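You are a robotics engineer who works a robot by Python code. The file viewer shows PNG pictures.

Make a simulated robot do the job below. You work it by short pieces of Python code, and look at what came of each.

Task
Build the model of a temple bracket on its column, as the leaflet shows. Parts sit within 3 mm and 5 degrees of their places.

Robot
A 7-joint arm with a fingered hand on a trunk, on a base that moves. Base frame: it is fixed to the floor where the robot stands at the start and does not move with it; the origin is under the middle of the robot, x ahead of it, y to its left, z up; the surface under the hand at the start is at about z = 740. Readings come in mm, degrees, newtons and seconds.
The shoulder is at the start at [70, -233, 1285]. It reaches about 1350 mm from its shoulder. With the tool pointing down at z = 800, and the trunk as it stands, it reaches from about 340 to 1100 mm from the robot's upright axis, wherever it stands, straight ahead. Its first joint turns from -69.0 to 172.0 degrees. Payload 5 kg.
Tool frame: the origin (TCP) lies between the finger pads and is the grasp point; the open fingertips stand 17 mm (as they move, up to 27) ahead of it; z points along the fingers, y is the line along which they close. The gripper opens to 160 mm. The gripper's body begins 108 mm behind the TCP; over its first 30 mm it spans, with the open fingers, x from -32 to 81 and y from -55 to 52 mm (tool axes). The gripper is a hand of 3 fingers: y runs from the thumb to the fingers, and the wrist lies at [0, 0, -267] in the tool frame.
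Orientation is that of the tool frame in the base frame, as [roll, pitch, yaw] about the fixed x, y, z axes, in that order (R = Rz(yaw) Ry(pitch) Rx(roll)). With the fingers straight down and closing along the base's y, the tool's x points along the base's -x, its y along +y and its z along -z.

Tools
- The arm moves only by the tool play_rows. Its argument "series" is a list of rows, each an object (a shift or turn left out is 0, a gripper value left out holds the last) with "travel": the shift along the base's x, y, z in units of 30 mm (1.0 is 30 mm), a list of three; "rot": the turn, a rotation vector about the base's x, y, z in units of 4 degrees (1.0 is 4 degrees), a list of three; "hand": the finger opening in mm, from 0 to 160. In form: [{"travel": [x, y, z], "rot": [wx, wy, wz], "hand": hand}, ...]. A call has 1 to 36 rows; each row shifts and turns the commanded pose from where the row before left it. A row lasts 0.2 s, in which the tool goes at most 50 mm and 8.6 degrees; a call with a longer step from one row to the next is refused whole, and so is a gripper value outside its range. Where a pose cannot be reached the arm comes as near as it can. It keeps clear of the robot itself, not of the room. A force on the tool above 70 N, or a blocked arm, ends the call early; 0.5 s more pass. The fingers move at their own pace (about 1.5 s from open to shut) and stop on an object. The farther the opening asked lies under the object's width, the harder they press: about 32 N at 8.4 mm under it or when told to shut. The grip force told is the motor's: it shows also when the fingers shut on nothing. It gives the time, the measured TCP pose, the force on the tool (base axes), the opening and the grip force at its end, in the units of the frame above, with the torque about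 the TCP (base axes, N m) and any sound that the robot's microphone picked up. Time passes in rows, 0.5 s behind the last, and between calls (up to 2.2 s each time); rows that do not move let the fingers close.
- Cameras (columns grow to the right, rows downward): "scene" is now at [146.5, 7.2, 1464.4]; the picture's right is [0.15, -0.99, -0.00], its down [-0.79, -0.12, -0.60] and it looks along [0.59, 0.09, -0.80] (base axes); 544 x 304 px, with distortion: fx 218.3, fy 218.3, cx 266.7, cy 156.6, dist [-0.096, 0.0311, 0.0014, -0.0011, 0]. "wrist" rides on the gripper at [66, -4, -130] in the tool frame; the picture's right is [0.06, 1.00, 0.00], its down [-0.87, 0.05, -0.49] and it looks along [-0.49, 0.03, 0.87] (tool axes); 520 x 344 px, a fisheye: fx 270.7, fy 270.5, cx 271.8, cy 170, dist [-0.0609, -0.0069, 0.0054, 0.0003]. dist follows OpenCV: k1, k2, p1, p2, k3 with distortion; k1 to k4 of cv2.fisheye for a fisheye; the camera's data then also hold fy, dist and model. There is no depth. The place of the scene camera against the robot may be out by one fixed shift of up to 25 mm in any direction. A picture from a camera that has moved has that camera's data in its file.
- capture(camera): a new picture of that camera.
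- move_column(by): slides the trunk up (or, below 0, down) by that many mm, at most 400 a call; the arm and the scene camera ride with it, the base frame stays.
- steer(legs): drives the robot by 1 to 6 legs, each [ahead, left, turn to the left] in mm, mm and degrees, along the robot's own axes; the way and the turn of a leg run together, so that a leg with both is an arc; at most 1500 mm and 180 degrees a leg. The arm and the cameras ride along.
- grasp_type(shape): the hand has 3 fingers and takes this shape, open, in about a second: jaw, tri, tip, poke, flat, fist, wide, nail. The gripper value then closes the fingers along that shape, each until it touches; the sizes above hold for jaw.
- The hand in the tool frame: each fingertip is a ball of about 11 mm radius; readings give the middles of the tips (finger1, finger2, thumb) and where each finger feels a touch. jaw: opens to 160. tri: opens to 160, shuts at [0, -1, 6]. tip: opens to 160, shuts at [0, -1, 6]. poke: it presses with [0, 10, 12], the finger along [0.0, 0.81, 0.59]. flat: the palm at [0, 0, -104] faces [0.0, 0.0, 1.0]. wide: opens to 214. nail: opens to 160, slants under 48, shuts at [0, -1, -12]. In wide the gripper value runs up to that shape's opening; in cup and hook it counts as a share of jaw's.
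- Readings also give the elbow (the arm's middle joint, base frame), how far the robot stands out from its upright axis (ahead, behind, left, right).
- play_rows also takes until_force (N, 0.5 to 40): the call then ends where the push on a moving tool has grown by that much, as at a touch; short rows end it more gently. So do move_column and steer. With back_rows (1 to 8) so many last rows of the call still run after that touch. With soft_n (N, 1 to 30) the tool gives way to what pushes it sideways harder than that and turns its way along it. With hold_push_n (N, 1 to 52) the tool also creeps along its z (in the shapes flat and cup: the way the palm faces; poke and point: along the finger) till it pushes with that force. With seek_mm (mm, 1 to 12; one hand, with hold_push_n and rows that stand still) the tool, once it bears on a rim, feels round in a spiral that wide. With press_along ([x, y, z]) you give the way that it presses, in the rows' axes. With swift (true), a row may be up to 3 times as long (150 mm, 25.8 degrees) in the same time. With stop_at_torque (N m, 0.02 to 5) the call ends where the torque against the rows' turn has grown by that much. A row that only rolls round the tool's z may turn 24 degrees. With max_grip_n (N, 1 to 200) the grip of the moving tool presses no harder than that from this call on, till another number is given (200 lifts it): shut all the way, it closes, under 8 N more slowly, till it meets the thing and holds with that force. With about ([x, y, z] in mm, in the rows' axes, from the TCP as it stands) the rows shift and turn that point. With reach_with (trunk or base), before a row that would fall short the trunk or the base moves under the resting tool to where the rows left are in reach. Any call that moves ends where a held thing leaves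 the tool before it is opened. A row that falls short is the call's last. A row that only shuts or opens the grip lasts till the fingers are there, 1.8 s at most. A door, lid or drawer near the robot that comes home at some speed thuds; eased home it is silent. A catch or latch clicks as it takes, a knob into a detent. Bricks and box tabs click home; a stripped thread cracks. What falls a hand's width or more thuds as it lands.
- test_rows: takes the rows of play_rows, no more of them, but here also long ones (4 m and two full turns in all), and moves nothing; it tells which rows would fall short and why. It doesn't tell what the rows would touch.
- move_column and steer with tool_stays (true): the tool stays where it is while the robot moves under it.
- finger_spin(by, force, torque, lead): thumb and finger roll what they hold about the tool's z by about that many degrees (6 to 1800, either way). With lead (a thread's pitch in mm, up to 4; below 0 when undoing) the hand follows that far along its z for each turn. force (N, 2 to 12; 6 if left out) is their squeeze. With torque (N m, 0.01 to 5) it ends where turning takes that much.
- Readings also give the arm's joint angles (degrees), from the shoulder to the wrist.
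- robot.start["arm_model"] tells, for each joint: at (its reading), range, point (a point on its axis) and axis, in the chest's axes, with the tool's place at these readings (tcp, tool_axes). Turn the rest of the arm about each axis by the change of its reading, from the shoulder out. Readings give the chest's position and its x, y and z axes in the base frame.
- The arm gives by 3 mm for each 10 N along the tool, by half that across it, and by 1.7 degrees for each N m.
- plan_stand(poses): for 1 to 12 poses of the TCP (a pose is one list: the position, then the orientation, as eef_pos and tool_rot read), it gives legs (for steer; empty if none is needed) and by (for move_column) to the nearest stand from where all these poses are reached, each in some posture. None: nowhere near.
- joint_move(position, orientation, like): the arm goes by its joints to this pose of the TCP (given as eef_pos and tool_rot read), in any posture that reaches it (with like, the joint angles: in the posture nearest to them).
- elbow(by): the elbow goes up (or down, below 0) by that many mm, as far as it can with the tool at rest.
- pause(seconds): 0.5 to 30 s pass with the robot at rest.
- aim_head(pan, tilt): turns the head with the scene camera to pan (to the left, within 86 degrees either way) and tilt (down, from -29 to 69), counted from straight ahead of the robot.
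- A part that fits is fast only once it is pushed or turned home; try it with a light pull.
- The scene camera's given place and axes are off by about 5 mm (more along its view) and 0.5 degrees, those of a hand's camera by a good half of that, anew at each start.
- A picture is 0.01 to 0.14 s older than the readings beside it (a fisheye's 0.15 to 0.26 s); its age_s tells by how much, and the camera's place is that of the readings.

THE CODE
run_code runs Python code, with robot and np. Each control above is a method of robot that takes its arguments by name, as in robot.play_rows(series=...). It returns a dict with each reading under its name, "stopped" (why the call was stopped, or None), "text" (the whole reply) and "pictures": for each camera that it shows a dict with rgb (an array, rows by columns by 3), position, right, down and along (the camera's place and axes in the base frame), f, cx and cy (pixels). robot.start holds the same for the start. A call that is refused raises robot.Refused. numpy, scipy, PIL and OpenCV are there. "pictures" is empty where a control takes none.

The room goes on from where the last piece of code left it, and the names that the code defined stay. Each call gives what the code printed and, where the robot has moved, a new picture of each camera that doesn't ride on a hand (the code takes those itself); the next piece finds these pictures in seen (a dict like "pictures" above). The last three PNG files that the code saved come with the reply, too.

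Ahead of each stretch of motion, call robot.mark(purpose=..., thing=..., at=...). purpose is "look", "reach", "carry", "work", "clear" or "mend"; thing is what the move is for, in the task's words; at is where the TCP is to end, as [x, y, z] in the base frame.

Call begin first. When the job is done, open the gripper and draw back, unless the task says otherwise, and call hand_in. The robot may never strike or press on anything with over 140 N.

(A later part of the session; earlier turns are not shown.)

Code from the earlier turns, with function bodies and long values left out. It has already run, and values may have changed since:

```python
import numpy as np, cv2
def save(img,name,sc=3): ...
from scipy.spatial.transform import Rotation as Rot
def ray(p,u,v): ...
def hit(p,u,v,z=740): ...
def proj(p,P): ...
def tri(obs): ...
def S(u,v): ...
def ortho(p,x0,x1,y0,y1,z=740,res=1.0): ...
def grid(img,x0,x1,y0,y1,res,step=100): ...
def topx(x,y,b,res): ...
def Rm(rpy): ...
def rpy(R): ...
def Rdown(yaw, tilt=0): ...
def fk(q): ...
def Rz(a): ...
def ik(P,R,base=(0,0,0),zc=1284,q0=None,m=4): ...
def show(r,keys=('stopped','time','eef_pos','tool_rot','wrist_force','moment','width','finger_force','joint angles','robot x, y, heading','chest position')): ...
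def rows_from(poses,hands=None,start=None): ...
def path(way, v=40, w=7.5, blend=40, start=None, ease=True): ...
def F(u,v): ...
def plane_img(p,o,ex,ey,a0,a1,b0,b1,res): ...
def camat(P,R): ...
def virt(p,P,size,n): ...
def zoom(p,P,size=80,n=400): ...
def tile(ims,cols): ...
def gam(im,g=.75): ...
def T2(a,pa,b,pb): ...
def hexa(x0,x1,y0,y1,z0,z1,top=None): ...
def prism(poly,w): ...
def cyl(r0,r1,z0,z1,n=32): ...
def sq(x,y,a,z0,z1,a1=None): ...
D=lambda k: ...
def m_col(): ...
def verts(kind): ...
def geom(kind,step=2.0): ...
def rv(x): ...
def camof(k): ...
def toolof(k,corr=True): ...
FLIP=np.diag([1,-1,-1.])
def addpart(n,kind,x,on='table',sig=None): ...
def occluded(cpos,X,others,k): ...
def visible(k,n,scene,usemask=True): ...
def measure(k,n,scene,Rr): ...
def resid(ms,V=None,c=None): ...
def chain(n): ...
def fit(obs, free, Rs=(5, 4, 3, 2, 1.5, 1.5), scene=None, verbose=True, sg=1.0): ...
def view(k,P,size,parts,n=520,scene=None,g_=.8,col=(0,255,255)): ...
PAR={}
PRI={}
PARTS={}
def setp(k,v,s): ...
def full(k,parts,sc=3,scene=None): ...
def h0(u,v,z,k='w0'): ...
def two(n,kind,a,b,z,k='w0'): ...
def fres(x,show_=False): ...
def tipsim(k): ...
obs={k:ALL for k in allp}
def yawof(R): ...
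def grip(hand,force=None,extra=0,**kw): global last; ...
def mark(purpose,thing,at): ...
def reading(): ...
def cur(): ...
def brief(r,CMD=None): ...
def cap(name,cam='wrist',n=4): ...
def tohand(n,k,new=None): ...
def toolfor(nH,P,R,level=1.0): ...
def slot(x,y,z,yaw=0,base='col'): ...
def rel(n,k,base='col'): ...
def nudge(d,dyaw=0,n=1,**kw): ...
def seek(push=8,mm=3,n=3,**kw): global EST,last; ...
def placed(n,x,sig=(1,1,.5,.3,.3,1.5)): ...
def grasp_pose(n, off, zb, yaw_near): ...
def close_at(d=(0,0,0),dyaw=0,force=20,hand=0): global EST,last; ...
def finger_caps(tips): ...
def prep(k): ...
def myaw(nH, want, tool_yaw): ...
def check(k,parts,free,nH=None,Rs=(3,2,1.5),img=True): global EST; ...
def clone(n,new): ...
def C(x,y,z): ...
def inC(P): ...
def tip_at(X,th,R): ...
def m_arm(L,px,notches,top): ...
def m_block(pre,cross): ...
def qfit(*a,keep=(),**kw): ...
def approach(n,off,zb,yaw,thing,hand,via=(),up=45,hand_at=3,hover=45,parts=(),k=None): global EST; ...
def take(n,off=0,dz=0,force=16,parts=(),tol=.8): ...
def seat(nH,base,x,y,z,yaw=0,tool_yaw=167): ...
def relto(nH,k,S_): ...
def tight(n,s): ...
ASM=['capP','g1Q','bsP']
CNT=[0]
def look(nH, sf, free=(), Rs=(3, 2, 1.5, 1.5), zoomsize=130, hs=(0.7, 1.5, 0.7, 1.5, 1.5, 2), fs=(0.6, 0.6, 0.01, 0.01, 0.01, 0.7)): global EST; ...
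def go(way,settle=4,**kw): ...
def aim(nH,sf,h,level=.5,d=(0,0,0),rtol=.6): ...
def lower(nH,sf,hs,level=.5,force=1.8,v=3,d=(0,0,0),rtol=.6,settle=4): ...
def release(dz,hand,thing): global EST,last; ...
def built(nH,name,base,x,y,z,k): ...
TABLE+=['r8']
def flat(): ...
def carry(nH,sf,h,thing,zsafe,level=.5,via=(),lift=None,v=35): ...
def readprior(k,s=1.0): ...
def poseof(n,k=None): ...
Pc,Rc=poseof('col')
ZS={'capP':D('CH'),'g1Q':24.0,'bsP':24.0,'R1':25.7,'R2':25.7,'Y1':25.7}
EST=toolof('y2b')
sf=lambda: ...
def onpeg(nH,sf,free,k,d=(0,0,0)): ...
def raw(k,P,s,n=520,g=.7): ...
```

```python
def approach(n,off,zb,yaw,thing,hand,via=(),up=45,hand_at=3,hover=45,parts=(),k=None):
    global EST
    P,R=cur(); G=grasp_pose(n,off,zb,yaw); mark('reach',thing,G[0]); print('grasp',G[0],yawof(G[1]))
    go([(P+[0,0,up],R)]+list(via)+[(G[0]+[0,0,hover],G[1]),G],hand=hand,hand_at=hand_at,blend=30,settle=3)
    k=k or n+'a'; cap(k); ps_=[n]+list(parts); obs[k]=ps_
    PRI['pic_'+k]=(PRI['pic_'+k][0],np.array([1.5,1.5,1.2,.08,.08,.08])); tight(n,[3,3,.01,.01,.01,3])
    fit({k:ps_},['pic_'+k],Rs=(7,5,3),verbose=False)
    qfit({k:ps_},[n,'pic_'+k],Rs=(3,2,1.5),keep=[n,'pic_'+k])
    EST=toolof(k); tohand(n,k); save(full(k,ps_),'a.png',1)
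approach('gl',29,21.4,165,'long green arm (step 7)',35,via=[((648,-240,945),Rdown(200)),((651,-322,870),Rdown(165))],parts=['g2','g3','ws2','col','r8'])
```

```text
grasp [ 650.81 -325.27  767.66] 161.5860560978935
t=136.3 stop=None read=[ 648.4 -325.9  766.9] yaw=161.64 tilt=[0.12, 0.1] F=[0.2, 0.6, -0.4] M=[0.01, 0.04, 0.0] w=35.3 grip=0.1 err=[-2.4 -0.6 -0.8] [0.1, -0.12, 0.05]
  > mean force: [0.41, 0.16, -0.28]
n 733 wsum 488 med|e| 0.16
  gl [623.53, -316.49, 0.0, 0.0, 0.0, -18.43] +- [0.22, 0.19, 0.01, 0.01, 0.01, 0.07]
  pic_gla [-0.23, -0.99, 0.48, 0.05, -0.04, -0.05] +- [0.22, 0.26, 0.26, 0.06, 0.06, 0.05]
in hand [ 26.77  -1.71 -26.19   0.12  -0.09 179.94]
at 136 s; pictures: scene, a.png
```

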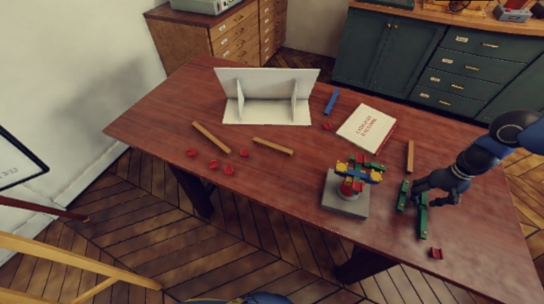

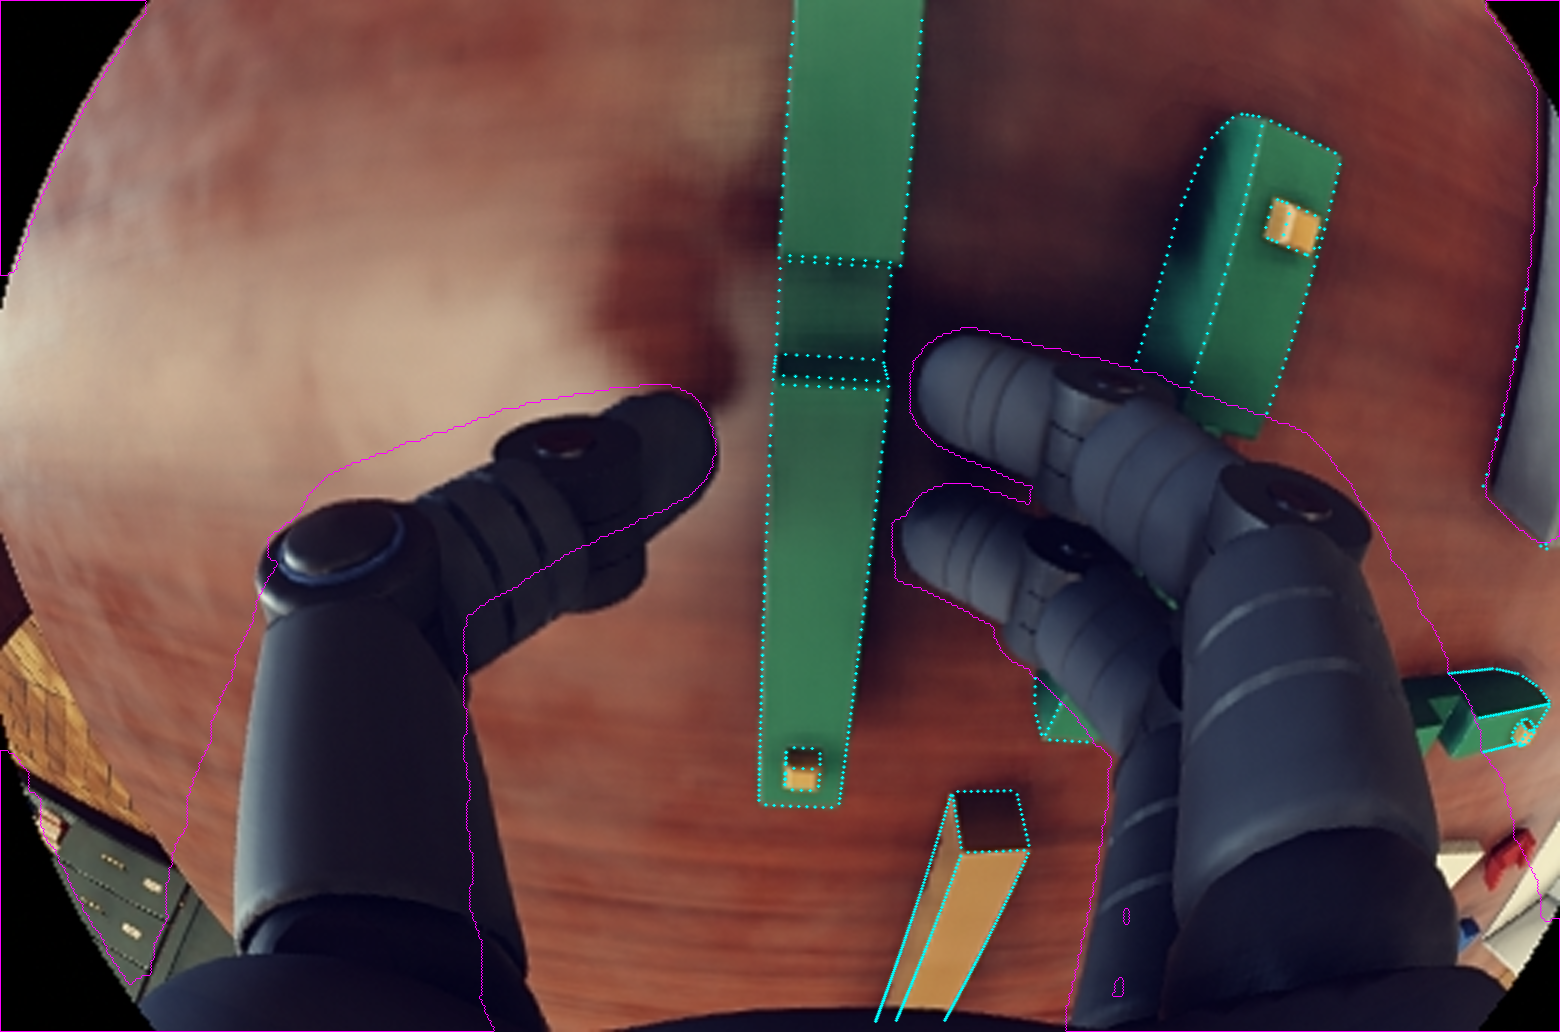

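```python
ANCH={}
def take(n,off=0,z=None,force=16,parts=(),tol=.8):
    nH=n+'H'; x=PAR[nH]; B=EST[1]@FLIP; e=np.array([x[0]-off,x[1]+.4,0 if z is None else x[2]-z])
    if np.linalg.norm(e)<tol: e*=0
    close_at(B@e,force=force); x[:3]-=e
    PRI[nH]=(x.copy(),np.array([1.5,2,.7,1.5,.5,4]))
    cap(n+'b'); k=n+'b'; obs[k]=[nH]+list(parts); PRI['pic_'+k]=(PRI['pic_'+k][0],np.array([1,1,1,.08,.08,.08]))
    qfit({k:obs[k]},[nH,'pic_'+k],Rs=(4,3,2,1.5),keep=[nH]); globals()['EST']=toolof(k)
    # it still stands on the table: take its height and tilt from that
    P,R=poseof(nH,k); print('bottom over table',round(P[2]-D('tz'),2)); x=PAR[nH]
    t=np.degrees(Rot.from_matrix((EST[1]@FLIP).T@Rz(yawof(R))@Rz(-x[5])).as_rotvec())
    ANCH[nH]=np.array([x[2]-.6*(P[2]-D('tz')),t[0],t[1]]); print('anchor',ANCH[nH])
def look(nH,sf,free=(),Rs=(3,2,1.5,1.5),zoomsize=130,hs=(1,1.5,.4,1.2,.6,2),fs=(.6,.6,.01,.01,.01,.7),cen=(15,0,20)):
    global EST
    CNT[0]+=1; k=f'p{CNT[0]}'; cap(k); parts=([nH] if nH else [])+ASM+TABLE; obs[k]=parts
    if nH:
        tight(nH,hs)
        if nH in ANCH: PRI[nH][0][2:5]=ANCH[nH]
    for n in free:
        if fs is not None: tight(n,fs)
    PRI['pic_'+k]=(PRI['pic_'+k][0],np.array([1.5,1.5,1.2,.08,.08,.08]))
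    fit({k:ASM+TABLE},['pic_'+k],Rs=(5,3.5,2.5),verbose=False,scene={k:parts})
    qfit({k:parts},([nH] if nH else [])+list(free)+['pic_'+k],Rs=Rs,keep=[nH]+list(free)); EST=toolof(k)
    if nH and sf: print(k,'held vs seat',relto(nH,k,sf()))
    c=EST[0]+EST[1]@np.array(cen)
    save(np.hstack([view(k,c,zoomsize,([nH] if nH else [])+ASM,700),gam(zoom(camof(k),c,zoomsize,700)[0],.7)]),'b.png',1); return k
take('gl',30,-27,20,parts=['g2','g3','ws2','col'])
TABLE.remove('gl')
def between(nH,a,b,z,x=None,tool_yaw=167,xfrom=None):
    # seat of a bar lying in the channels of blocks a and b
    A,B=poseof(a)[0],poseof(b)[0]; m=(A+B)/2; d=A-B; yw=np.degrees(np.arctan2(d[1],d[0]))
    if x is not None: m=m+Rc[:,0]*(x-inC(m)[0])
    yw+=180*np.round((tool_yaw+PAR[nH][5]-yw)/180); return m+[0,0,z],Rz(yw)
HF=11.8
xm=lambda: (rel('Y1',None)[0]+rel('Y2',None)[0])/2
sf=lambda: between('glH','R1','R2',HF,xm())
carry('glH',sf,14,'long green arm (step 7)',975,lift=935)
k=look('glH',sf,['capP','g1Q','bsP','R1','R2','Y1','Y2'],hs=(1,1.5,.4,1.5,1.2,2),fs=(.4,.4,.01,.01,.01,.5),zoomsize=170,cen=(25,0,25))
save(full(k,obs[k]),'a.png',1); print([rel(n,None)[[0,1,5]] for n in ASM])
```

```text
t=137.8 stop=None read=[ 652.1 -324.   768.8] yaw=161.69 tilt=[0.15, 0.12] F=[-0.2, -1.0, -0.3] M=[0.01, -0.01, 0.03] w=16.2 grip=19.7
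  > touch: [[15.1, 9.8, 6.0], [-15.3, 10.6, 5.4], [-0.1, -10.0, 4.6]]
  tips [[14.7, 18.4, 6.7], [-14.9, 19.4, 5.9], [0.4, -18.1, 4.7]]
n 767 wsum 484 med|e| 0.17
  glH [30.12, 0.9, -27.02, -0.16, -0.34, 180.11] +- [0.27, 0.25, 0.47, 0.62, 0.22, 0.06]
bottom over table 0.66
anchor [-27.41   0.14  -0.13]
hover [686.55 -41.91 943.4 ] 167.20773231148152
t=141.7 stop=None read=[688.1 -42.6 941.1] yaw=167.15 tilt=[0.36, -0.11] F=[-0.3, 0.6, -1.1] M=[-0.02, -0.08, 0.03] w=15.6 grip=19.5 err=[ 1.5 -0.7 -2.3] [0.0, -0.21, -0.06]
  > mean force: [0.26, 0.02, -0.71]
  > touch: [[15.2, 11.3, 5.4], [-15.5, 10.8, 6.3], [-0.7, -8.9, 4.7]]
n 2597 wsum 973 med|e| 0.22
  glH [29.45, 0.52, -27.36, 2.45, 0.83, 180.56] +- [0.23, 0.1, 0.35, 0.28, 0.21, 0.06]
  capP [0.14, 0.64, 100.13, 0.0, 0.0, 0.08] +- [0.24, 0.21, 0.01, 0.01, 0.01, 0.25]
  g1Q [-0.5, 0.25, 24.0, 0.0, 0.0, 180.03] +- [0.32, 0.22, 0.01, 0.01, 0.01, 0.32]
  bsP [-0.04, 0.72, 24.0, 0.0, 0.0, 90.0] +- [0.21, 0.26, 0.01, 0.01, 0.01, 0.27]
  R1 [-54.0, -0.08, 25.7, 0.0, 0.0, 180.3] +- [0.34, 0.29, 0.01, 0.01, 0.01, 0.47]
  R2 [54.52, -0.18, 25.7, 0.0, 0.0, 179.52] +- [0.36, 0.33, 0.01, 0.01, 0.01, 0.48]
  Y1 [54.22, 0.17, 25.7, 0.0, 0.0, 270.52] +- [0.27, 0.23, 0.01, 0.01, 0.01, 0.41]
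  Y2 [-54.72, -0.02, 25.7, 0.0, 0.0, 0.61] +- [0.27, 0.22, 0.01, 0.01, 0.01, 0.38]
p18 held vs seat [ 1.62  1.07 12.07 -2.76 -0.63  0.38]
[array([0.14, 0.64, 0.08]), array([  -0.36,    0.88, -179.89]), array([ 0.1 ,  1.35, 90.08]), array([53.64,  1.06,  0.41]), array([-54.88,   0.97,  -0.37]), array([-0.14, 55.57,  0.6 ]), array([  0.2 , -53.37,  90.69])]
at 142 s; pictures: scene, b.png, a.png
```

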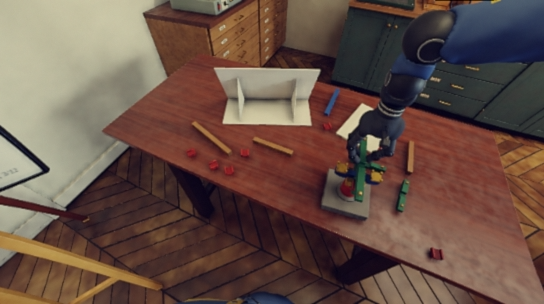

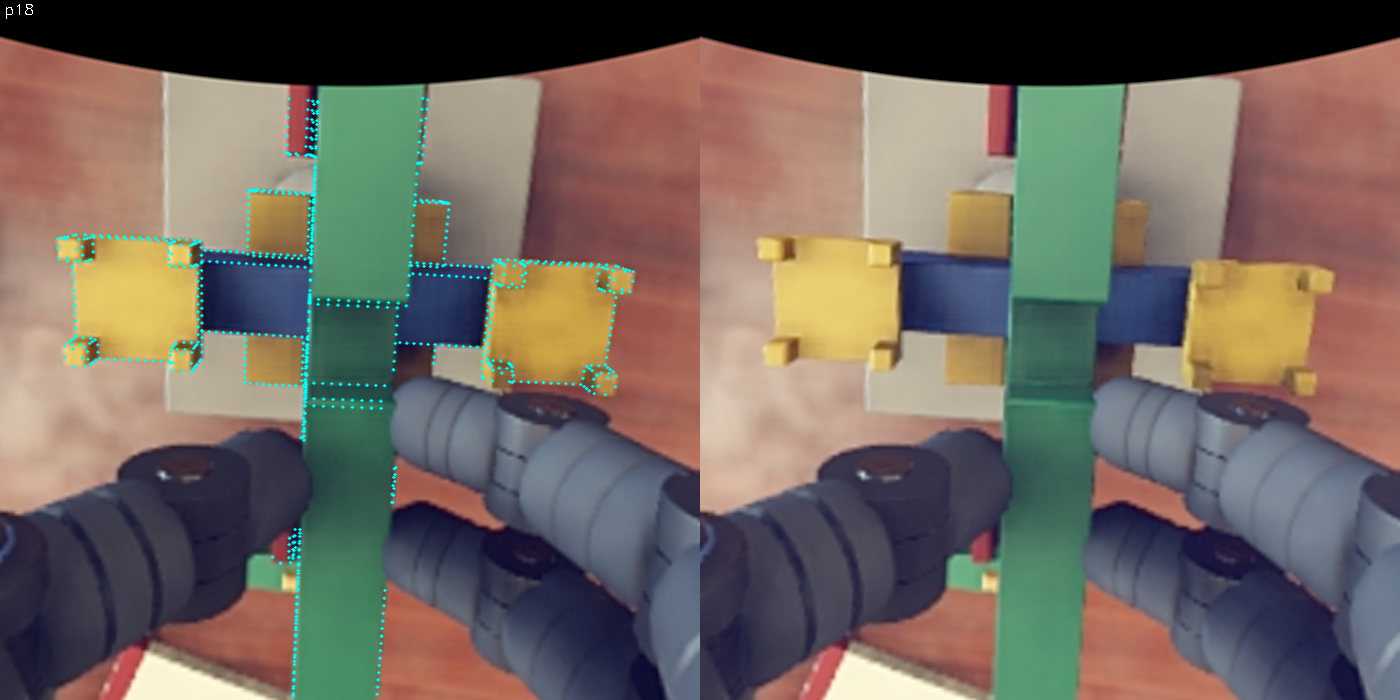

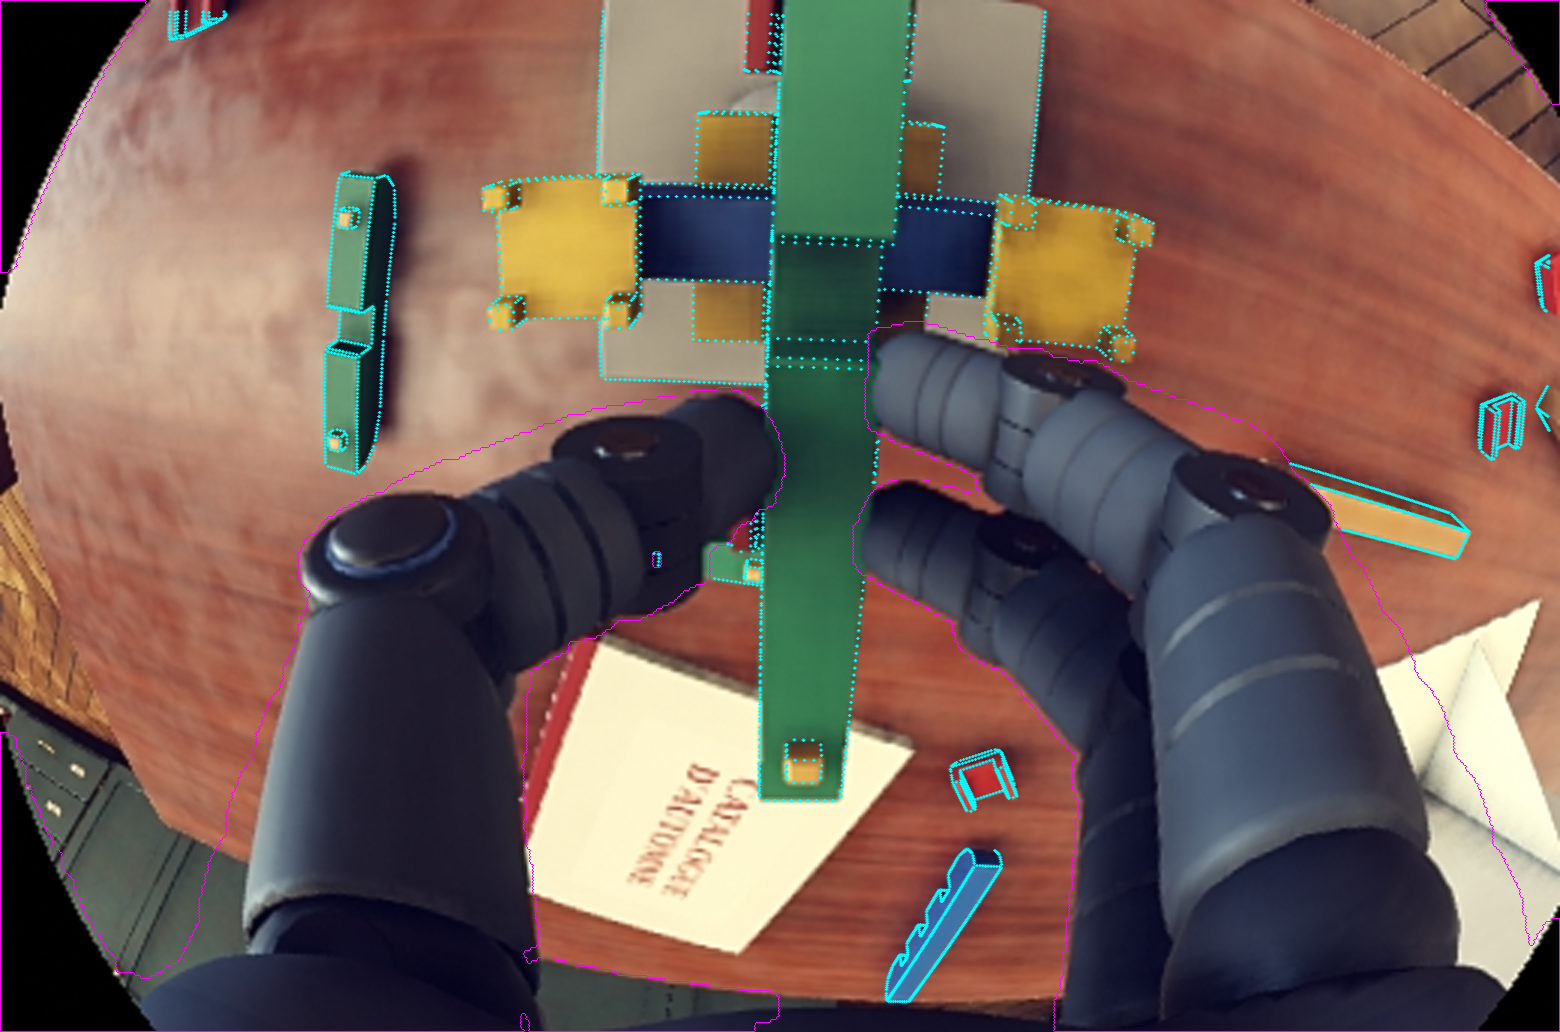

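```python
ANCH['glH'][1:]=[2.2,.7]
lower('glH',sf,[10.3],level=.85,v=1.5)
FREE=['capP','g1Q','bsP','R1','R2','Y1','Y2']
k=look('glH',sf,FREE,hs=(1,1.5,.4,1.2,1.2,2),fs=(.3,.3,.01,.01,.01,.4),zoomsize=170,cen=(25,0,25))
```

```text
t=143.3 stop=None read=[686.1 -44.5 939.8] yaw=167.18 tilt=[-0.36, 2.07] F=[0.0, -0.5, -1.0] M=[-0.04, -0.02, 0.04] w=15.6 grip=19.9 err=[-0.3 -0.7  0.2] [-0.11, 0.14, 0.06]
  > mean force: [-0.09, 0.0, -0.91]
  > touch: [[14.3, 11.5, 5.9], [-15.2, 11.1, 5.8], [-0.4, -8.4, 5.2]]
n 2769 wsum 967 med|e| 0.19
  glH [29.36, 0.38, -27.48, 2.3, 0.89, 180.48] +- [0.22, 0.1, 0.35, 0.28, 0.21, 0.06]
  capP [0.17, 0.75, 100.13, 0.0, 0.0, 0.05] +- [0.21, 0.19, 0.01, 0.01, 0.01, 0.22]
  g1Q [-0.47, 0.13, 24.0, 0.0, 0.0, 179.95] +- [0.26, 0.21, 0.01, 0.01, 0.01, 0.27]
  bsP [-0.02, 0.71, 24.0, 0.0, 0.0, 90.04] +- [0.18, 0.21, 0.01, 0.01, 0.01, 0.24]
  R1 [-54.02, 0.01, 25.7, 0.0, 0.0, 180.34] +- [0.28, 0.27, 0.01, 0.01, 0.01, 0.38]
  R2 [54.51, -0.15, 25.7, 0.0, 0.0, 179.52] +- [0.28, 0.26, 0.01, 0.01, 0.01, 0.39]
  Y1 [54.17, 0.1, 25.7, 0.0, 0.0, 270.52] +- [0.22, 0.21, 0.01, 0.01, 0.01, 0.35]
  Y2 [-54.67, 0.07, 25.7, 0.0, 0.0, 0.51] +- [0.21, 0.19, 0.01, 0.01, 0.01, 0.33]
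p19 held vs seat [-0.09 -0.22 10.56 -0.4   0.03  0.41]
at 143 s; pictures: scene, b.png
```

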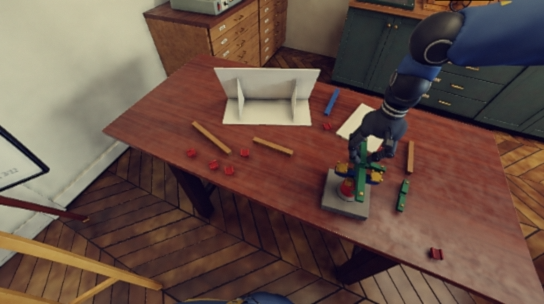

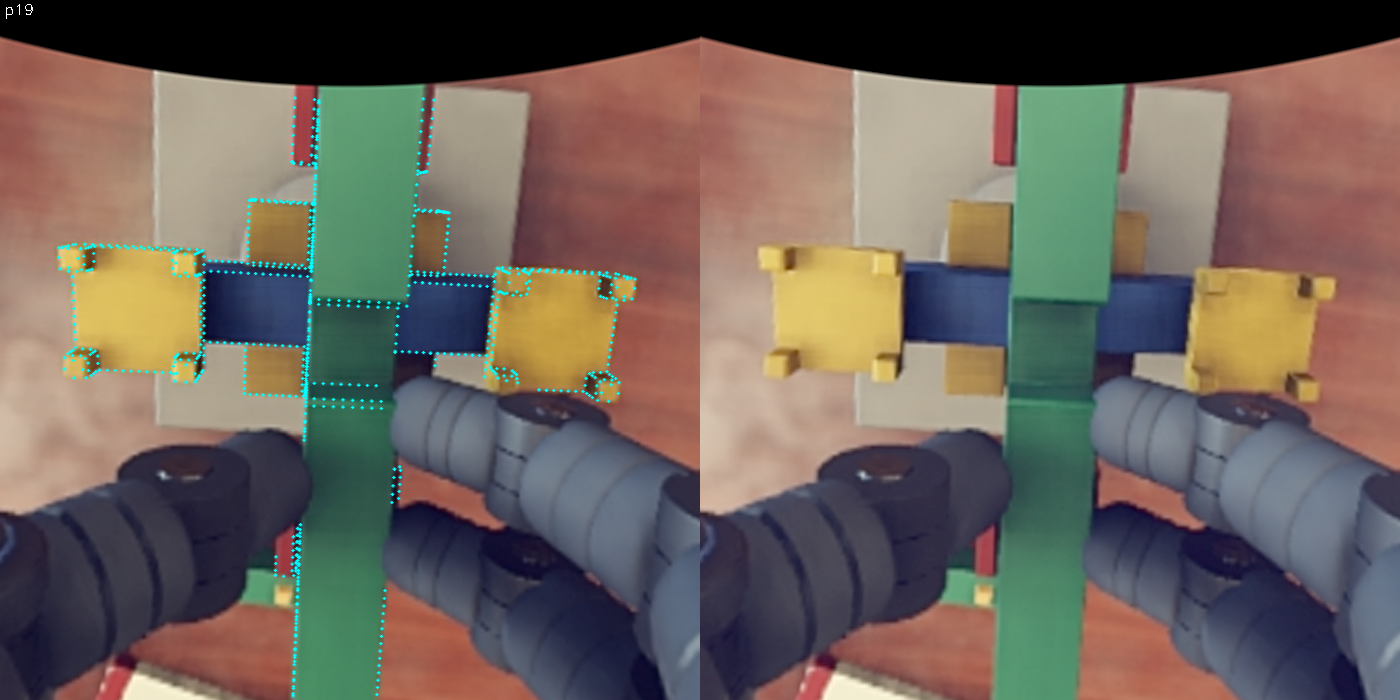

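```python
lower('glH',sf,[9,2.0],level=.85,v=2.2,rtol=.6,force=2.2)
k=look('glH',sf,FREE,hs=(1,1.5,.4,1.2,1.2,2),fs=(.3,.3,.01,.01,.01,.4),zoomsize=170,cen=(25,0,25))
```

```text
t=145.1 stop=None read=[686.5 -44.9 932.1] yaw=166.65 tilt=[-0.43, 2.04] F=[0.0, -0.4, -0.7] M=[0.01, -0.01, 0.0] w=15.6 grip=20.5 err=[ 0.3 -0.7  0.8] [0.0, 0.07, -0.06]
  > mean force: [0.29, -0.03, -0.75]
  > touch: [[14.8, 9.6, 6.3], [-15.3, 11.6, 5.6], [-0.1, -8.4, 4.5]]
n 2718 wsum 962 med|e| 0.20
  glH [29.39, 0.44, -27.46, 2.41, 0.91, 180.49] +- [0.22, 0.1, 0.35, 0.27, 0.21, 0.06]
  capP [0.25, 0.92, 100.13, 0.0, 0.0, 0.04] +- [0.21, 0.19, 0.01, 0.01, 0.01, 0.21]
  g1Q [-0.44, 0.19, 24.0, 0.0, 0.0, 179.82] +- [0.25, 0.21, 0.01, 0.01, 0.01, 0.26]
  bsP [-0.05, 0.62, 24.0, 0.0, 0.0, 90.09] +- [0.18, 0.2, 0.01, 0.01, 0.01, 0.23]
  R1 [-54.03, 0.02, 25.7, 0.0, 0.0, 180.3] +- [0.27, 0.26, 0.01, 0.01, 0.01, 0.37]
  R2 [54.49, -0.23, 25.7, 0.0, 0.0, 179.56] +- [0.26, 0.26, 0.01, 0.01, 0.01, 0.38]
  Y1 [54.07, 0.08, 25.7, 0.0, 0.0, 270.45] +- [0.21, 0.2, 0.01, 0.01, 0.01, 0.33]
  Y2 [-54.66, 0.13, 25.7, 0.0, 0.0, 0.45] +- [0.21, 0.19, 0.01, 0.01, 0.01, 0.31]
p20 held vs seat [ 0.09 -0.35  2.59 -0.49  0.06  0.11]
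at 145 s; pictures: scene, b.png
```

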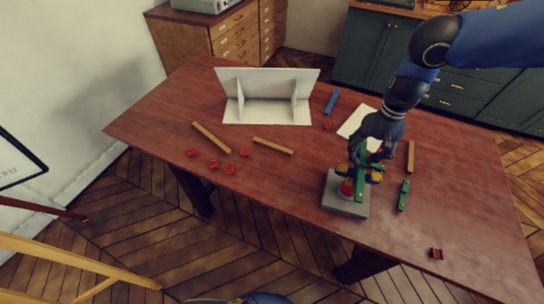

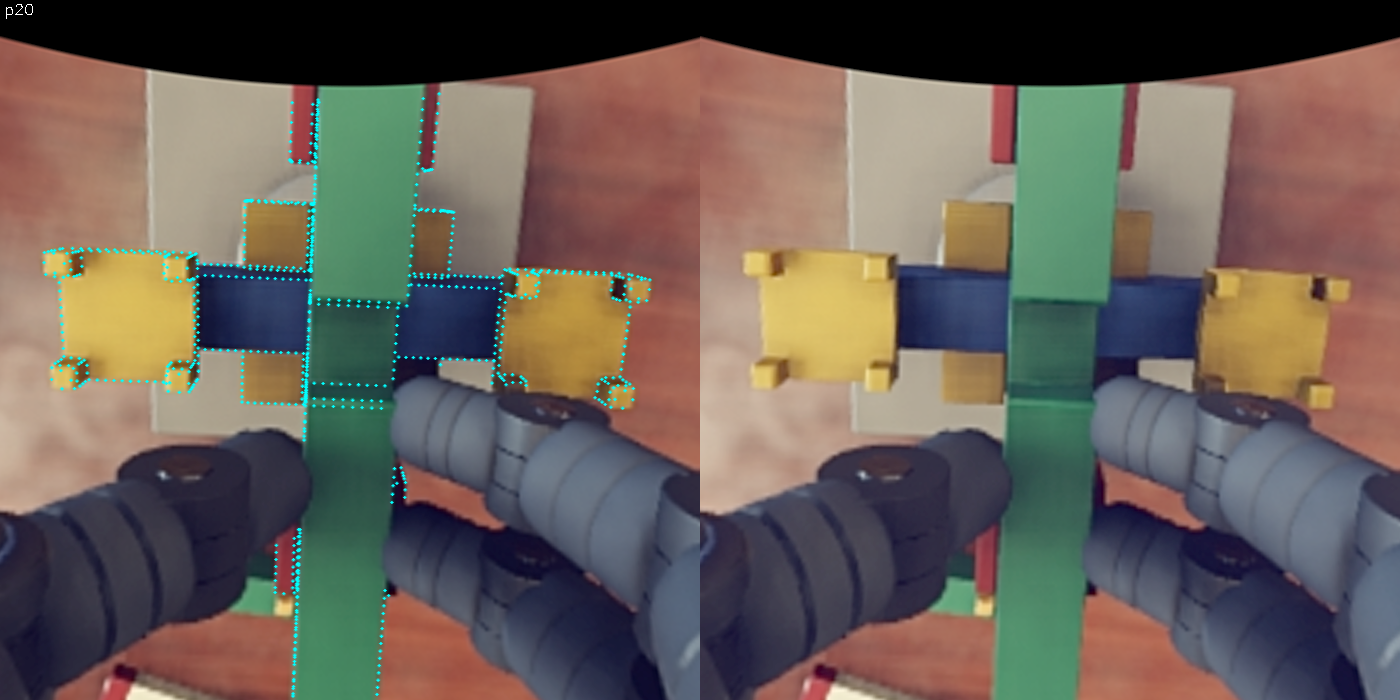

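```python
def builtbar(nH,name,k,z):
    r=rel(nH,k); addpart(name,PARTS[nH]['kind'],[r[0],r[1],z,0,0,r[5]],'col',[1.5,1,1.5,1,1,1]); ASM.append(name); ZS[name]=z
Z2=D('CH')+24+25.7+HF
builtbar('glH','GL',k,Z2)
release(2.6,32,'long green arm (step 7)')
k=look(None,None,['GL'],fs=None,zoomsize=170,cen=(25,0,25)); print(Z2,xm())
```

```text
t=146.3 stop=stopped in row 1: the force on the tool changed by as much as was asked; the commanded pose now lies on the row's line, as far along as the tool got read=[685.8 -42.8 928.7] yaw=166.60 tilt=[-0.41, 2.04] F=[-0.3, 0.1, 1.0] M=[-0.03, -0.04, -0.02] w=15.7 grip=19.9
  > touch: [[14.8, 9.6, 6.3], [-15.0, 11.5, 5.9], [-0.5, -8.3, 5.6]]
  > stopped in row 1: the force on the tool changed by as much as was asked; the commanded pose now lies on the row's line, as far along as the tool got
t=147.4 stop=None read=[685.6 -42.9 928.3] yaw=166.60 tilt=[-0.47, 2.06] F=[-0.2, 0.2, 0.1] M=[0.0, -0.03, 0.0] w=31.1 grip=0.1
  > mean force: [0.14, 0.29, 0.74]
  tips [[15.1, 25.6, 7.2], [-14.4, 25.9, 6.4], [0.3, -27.6, 5.3]]
n 2724 wsum 1027 med|e| 0.20
  GL [-0.22, 1.11, 162.42, -0.62, 0.16, 0.0] +- [0.33, 0.11, 0.64, 0.25, 0.28, 0.06]
161.6311179218318 0.08499999999999999
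at 147 s; pictures: scene, b.png
```

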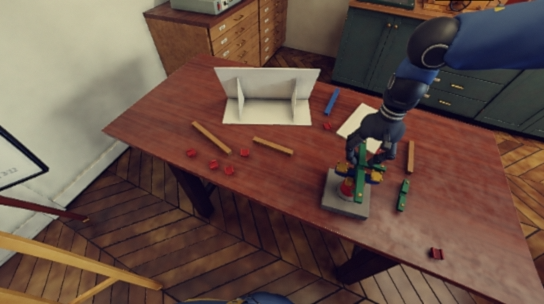

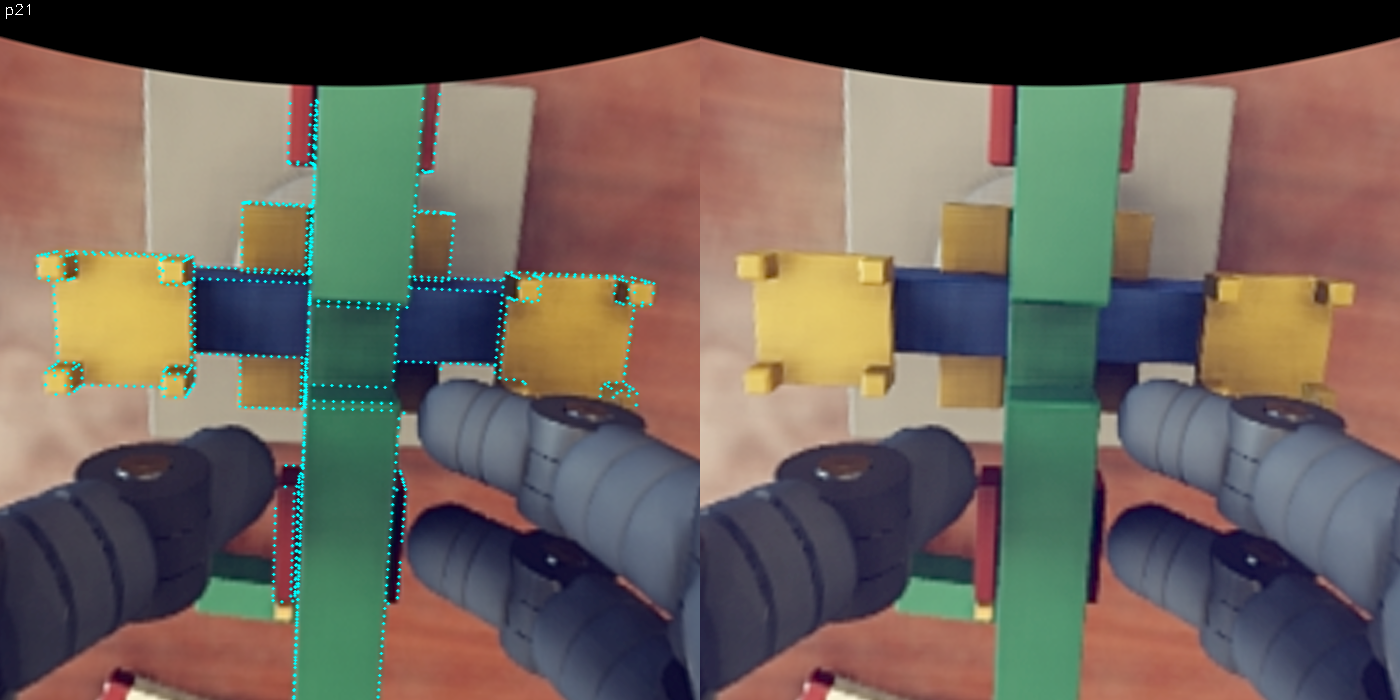

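```python
Z2=161.9; ZS['GL']=Z2; flat()
approach('g2',30.5,21.6,165,'short green arm (step 8)',35,via=[((695,-215,965),Rdown(160)),((697,-265,880),Rdown(156))],parts=['g3','ws2','col','r8'])
```

```text
grasp [ 697.52 -266.27  767.86] 155.08869242976556
t=150.5 stop=None read=[ 697.2 -265.9  767.1] yaw=155.27 tilt=[0.25, 0.1] F=[-0.1, 1.3, 0.3] M=[0.01, -0.01, 0.0] w=34.9 grip=0.1 err=[-0.3  0.3 -0.7] [0.1, -0.25, 0.19]
  > mean force: [0.18, 0.12, -0.13]
n 697 wsum 388 med|e| 0.21
  g2 [670.04, -253.29, 0.0, 0.0, 0.0, -24.95] +- [0.21, 0.22, 0.01, 0.01, 0.01, 0.1]
  pic_g2a [1.4, -0.09, 0.65, 0.08, -0.02, -0.11] +- [0.24, 0.32, 0.22, 0.07, 0.07, 0.06]
in hand [ 29.66  -0.07 -27.1    0.17  -0.15 179.81]
at 151 s; pictures: scene, a.png
```

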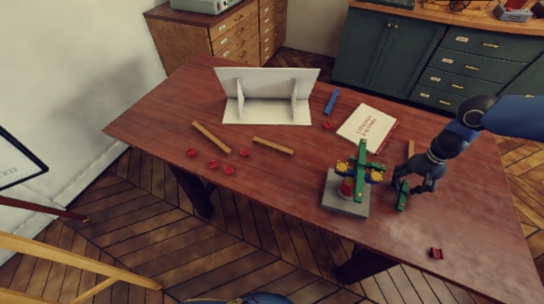

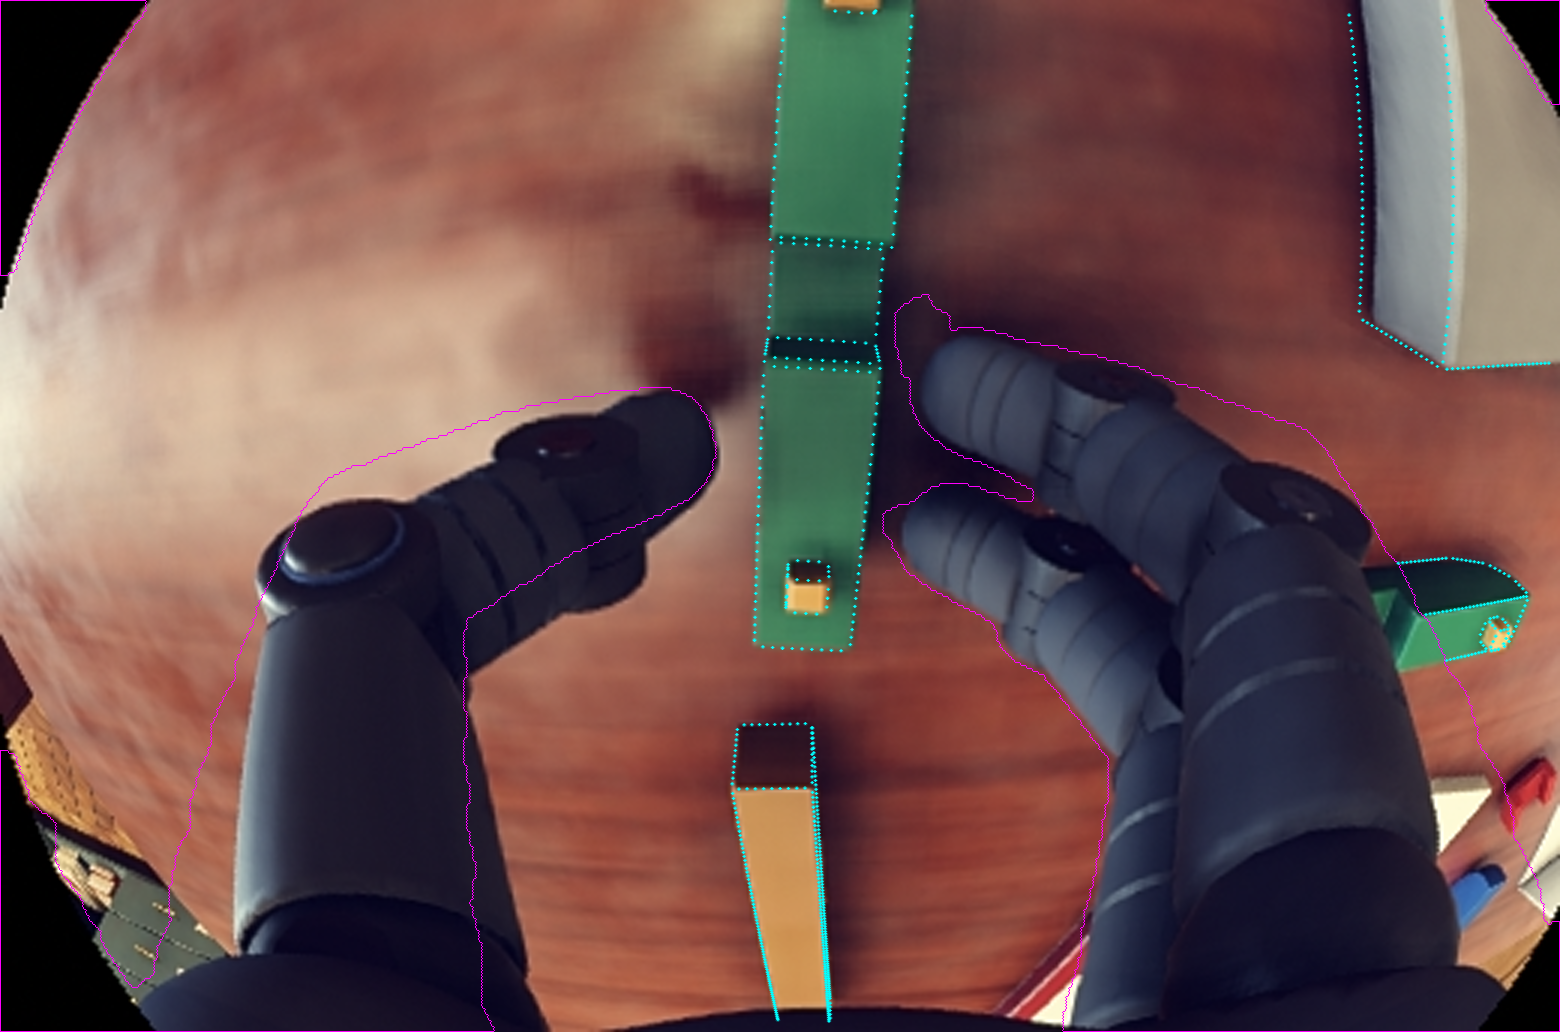

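```python
take('g2',30,-27.2,20,parts=['g3','ws2'],tol=1.0)
TABLE.remove('g2')
def inyel(nH,y,tool_yaw=167):
    P,R=poseof(y); yw=yawof(R); a=yawof(Rc); yw+=90*np.round((a-yw)/90); yw=a+.5*(yw-a)
    yw+=180*np.round((tool_yaw+PAR[nH][5]-yw)/180); return np.r_[P[:2],D('tz')+Z2],Rz(yw)
sf=lambda: inyel('g2H','Y2')
PAR['g2H'][3]+=1.8; PAR['g2H'][1]+=.5; ANCH['g2H'][1:]+=[1.8,.4]
carry('g2H',sf,13,'short green arm (step 8)',980,lift=945,level=.9)
FREE+=['GL']
k=look('g2H',sf,FREE,hs=(1,1.5,.4,1.5,1,2),fs=(.4,.4,.01,.01,.01,.5),zoomsize=150,cen=(25,10,25))
```

```text
t=151.8 stop=None read=[ 697.2 -266.2  766.7] yaw=155.27 tilt=[0.24, 0.12] F=[1.2, 0.3, -0.2] M=[0.0, 0.01, -0.01] w=15.4 grip=20.2
  > mean force: [0.04, 0.22, 0.0]
  > touch: [[14.8, 9.3, 6.2], [-15.0, 10.1, 6.1], [0.9, -10.7, 5.8]]
  tips [[15.3, 16.6, 5.9], [-15.1, 18.4, 5.6], [0.0, -18.6, 4.9]]
n 593 wsum 298 med|e| 0.18
  g2H [29.44, 1.43, -26.95, 0.47, -0.28, 180.51] +- [0.28, 0.26, 0.47, 0.63, 0.33, 0.09]
bottom over table -0.43
anchor [-26.69   0.17  -0.14]
hover [674.4  -95.17 942.69] 167.03162669608767
t=155.4 stop=None read=[674.8 -95.5 942.7] yaw=167.05 tilt=[0.67, 1.66] F=[0.5, 0.1, -0.4] M=[-0.04, -0.02, -0.02] w=15.6 grip=20.3 err=[ 0.4 -0.4 -0. ] [-0.27, 0.03, 0.02]
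  > mean force: [0.04, 0.09, -0.94]
  > touch: [[15.6, 10.0, 5.7], [-15.2, 9.5, 5.6], [-0.1, -10.1, 5.2]]
n 2055 wsum 828 med|e| 0.16
  g2H [29.11, 0.84, -26.59, 1.15, 0.32, 180.68] +- [0.24, 0.26, 0.35, 0.62, 0.39, 0.1]
  capP [0.33, 0.92, 100.13, 0.0, 0.0, -0.03] +- [0.28, 0.21, 0.01, 0.01, 0.01, 0.28]
  g1Q [-0.39, 0.25, 24.0, 0.0, 0.0, 179.81] +- [0.32, 0.22, 0.01, 0.01, 0.01, 0.35]
  bsP [-0.07, 0.53, 24.0, 0.0, 0.0, 90.07] +- [0.25, 0.22, 0.01, 0.01, 0.01, 0.3]
  R1 [-54.03, 0.02, 25.7, 0.0, 0.0, 180.3] +- [0.4, 0.4, 0.01, 0.01, 0.01, 0.5]
  R2 [54.43, -0.43, 25.7, 0.0, 0.0, 179.64] +- [0.33, 0.24, 0.01, 0.01, 0.01, 0.47]
  Y1 [54.11, 0.06, 25.7, 0.0, 0.0, 270.5] +- [0.25, 0.23, 0.01, 0.01, 0.01, 0.4]
  Y2 [-54.44, 0.07, 25.7, 0.0, 0.0, 0.47] +- [0.21, 0.28, 0.01, 0.01, 0.01, 0.43]
  GL [-0.17, 1.7, 161.9, 0.0, 0.0, 0.07] +- [0.26, 0.22, 0.01, 0.01, 0.01, 0.1]
p22 held vs seat [ 1.27  0.45 13.55  0.52 -0.79  0.19]
at 155 s; pictures: scene, b.png
```

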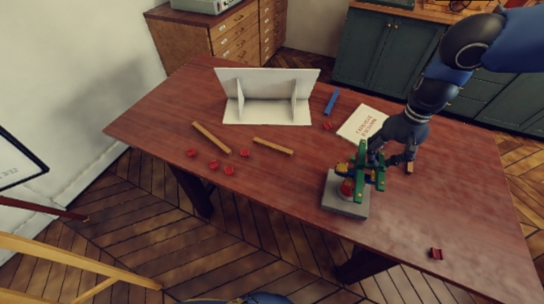

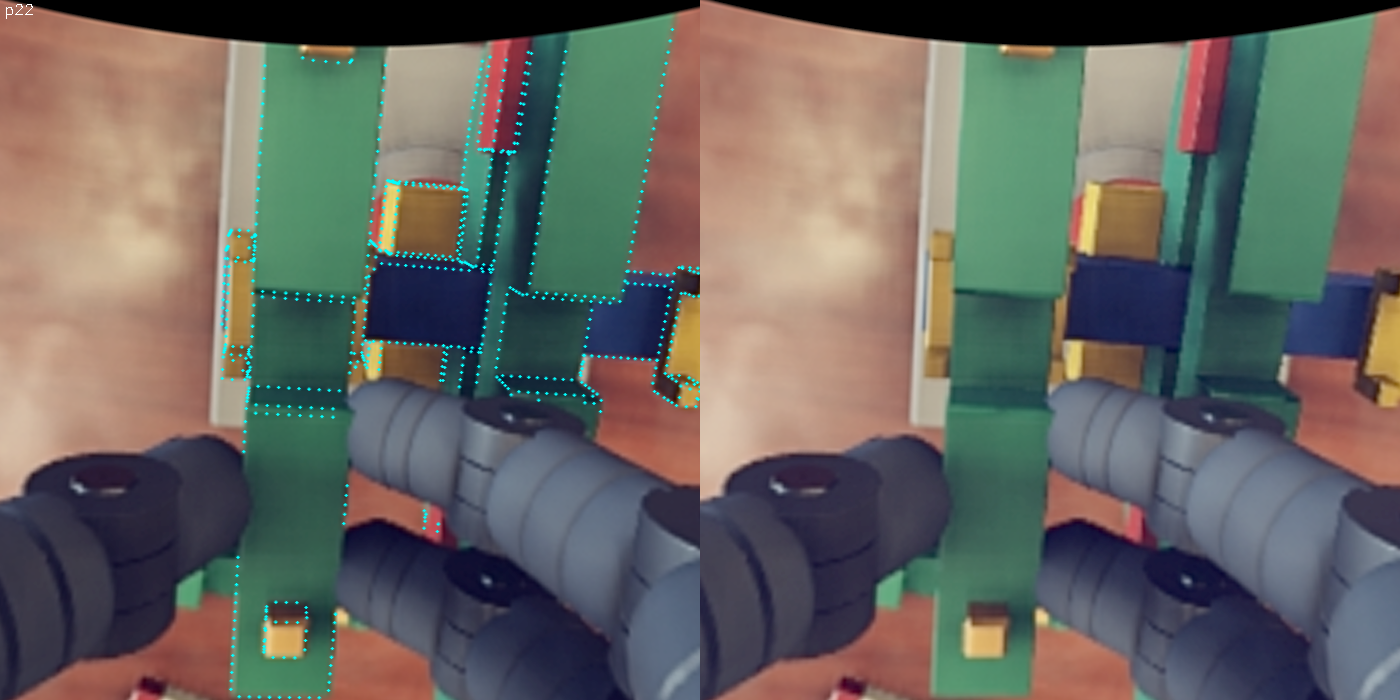

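```python
print([rel(n,None)[[0,1,5]] for n in ('Y1','GL','Y2')])
LK=dict(hs=(1,1.5,.4,1.2,.8,2),fs=(.3,.3,.01,.01,.01,.4),zoomsize=150,cen=(25,10,25))
lower('g2H',sf,[10.2],level=.9,v=1.5,d=(-.15,0,0))
k=look('g2H',sf,FREE,**LK); e=relto('g2H',k,sf())
if abs(e[1])<.9:
    lower('g2H',sf,[9.5,2.5],level=.9,v=2.2,d=(-.15,0,0)); k=look('g2H',sf,FREE,**LK)
```

```text
[array([ 0.16, 55.57,  0.54]), array([-0.17,  1.7 ,  0.07]), array([  0.23, -52.99,  90.51])]
t=157.0 stop=None read=[673.5 -96.  938.2] yaw=167.16 tilt=[-0.31, 1.25] F=[1.5, -0.1, 0.2] M=[0.01, -0.01, -0.01] w=15.6 grip=20.1 err=[-0.6 -0.4 -1. ] [0.17, 0.26, 0.12]
  > mean force: [-0.09, -0.16, -0.58]
  > touch: [[14.7, 10.4, 6.2], [-14.8, 9.8, 5.8], [-0.5, -10.2, 5.4]]
n 2069 wsum 813 med|e| 0.17
  g2H [29.06, 0.84, -26.57, 1.13, 0.22, 180.64] +- [0.24, 0.26, 0.34, 0.61, 0.36, 0.1]
  capP [0.37, 0.91, 100.13, 0.0, 0.0, -0.0] +- [0.23, 0.17, 0.01, 0.01, 0.01, 0.23]
  g1Q [-0.41, 0.23, 24.0, 0.0, 0.0, 179.85] +- [0.26, 0.19, 0.01, 0.01, 0.01, 0.29]
  bsP [-0.09, 0.64, 24.0, 0.0, 0.0, 90.08] +- [0.21, 0.18, 0.01, 0.01, 0.01, 0.25]
  R1 [-54.03, 0.02, 25.7, 0.0, 0.0, 180.3] +- [0.3, 0.3, 0.01, 0.01, 0.01, 0.4]
  R2 [54.42, -0.48, 25.7, 0.0, 0.0, 179.65] +- [0.27, 0.2, 0.01, 0.01, 0.01, 0.38]
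  Y1 [54.12, 0.08, 25.7, 0.0, 0.0, 270.51] +- [0.21, 0.21, 0.01, 0.01, 0.01, 0.34]
  Y2 [-54.36, 0.1, 25.7, 0.0, 0.0, 0.42] +- [0.17, 0.22, 0.01, 0.01, 0.01, 0.34]
  GL [-0.06, 1.73, 161.9, 0.0, 0.0, 0.12] +- [0.23, 0.19, 0.01, 0.01, 0.01, 0.09]
p23 held vs seat [-0.62 -0.39 10.61  0.12  0.34  0.19]
t=158.8 stop=None read=[673.8 -95.7 931.5] yaw=167.18 tilt=[-0.33, 1.18] F=[0.4, 0.6, -0.2] M=[0.02, -0.01, -0.01] w=15.6 grip=20.2 err=[-0.5 -0.2  0.2] [-0.09, 0.03, 0.11]
  > mean force: [-0.09, -0.13, -0.46]
  > touch: [[15.0, 10.0, 6.5], [-14.8, 10.3, 5.6], [0.0, -10.3, 4.2]]
n 1992 wsum 811 med|e| 0.17
  g2H [29.08, 0.75, -26.58, 0.9, 0.21, 180.64] +- [0.24, 0.26, 0.34, 0.62, 0.36, 0.1]
  capP [0.43, 0.94, 100.13, 0.0, 0.0, 0.06] +- [0.23, 0.18, 0.01, 0.01, 0.01, 0.24]
  g1Q [-0.4, 0.22, 24.0, 0.0, 0.0, 179.84] +- [0.26, 0.2, 0.01, 0.01, 0.01, 0.3]
  bsP [-0.1, 0.77, 24.0, 0.0, 0.0, 90.08] +- [0.21, 0.18, 0.01, 0.01, 0.01, 0.26]
  R1 [-54.03, 0.02, 25.7, 0.0, 0.0, 180.3] +- [0.3, 0.3, 0.01, 0.01, 0.01, 0.4]
  R2 [54.38, -0.47, 25.7, 0.0, 0.0, 179.66] +- [0.28, 0.21, 0.01, 0.01, 0.01, 0.39]
  Y1 [54.07, 0.03, 25.7, 0.0, 0.0, 270.49] +- [0.21, 0.2, 0.01, 0.01, 0.01, 0.34]
  Y2 [-54.25, 0.13, 25.7, 0.0, 0.0, 0.47] +- [0.17, 0.23, 0.01, 0.01, 0.01, 0.35]
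  GL [-0.02, 1.74, 161.9, 0.0, 0.0, 0.12] +- [0.23, 0.19, 0.01, 0.01, 0.01, 0.09]
p24 held vs seat [0.05 0.07 2.85 0.3  0.29 0.15]
at 159 s; pictures: scene, b.png
```

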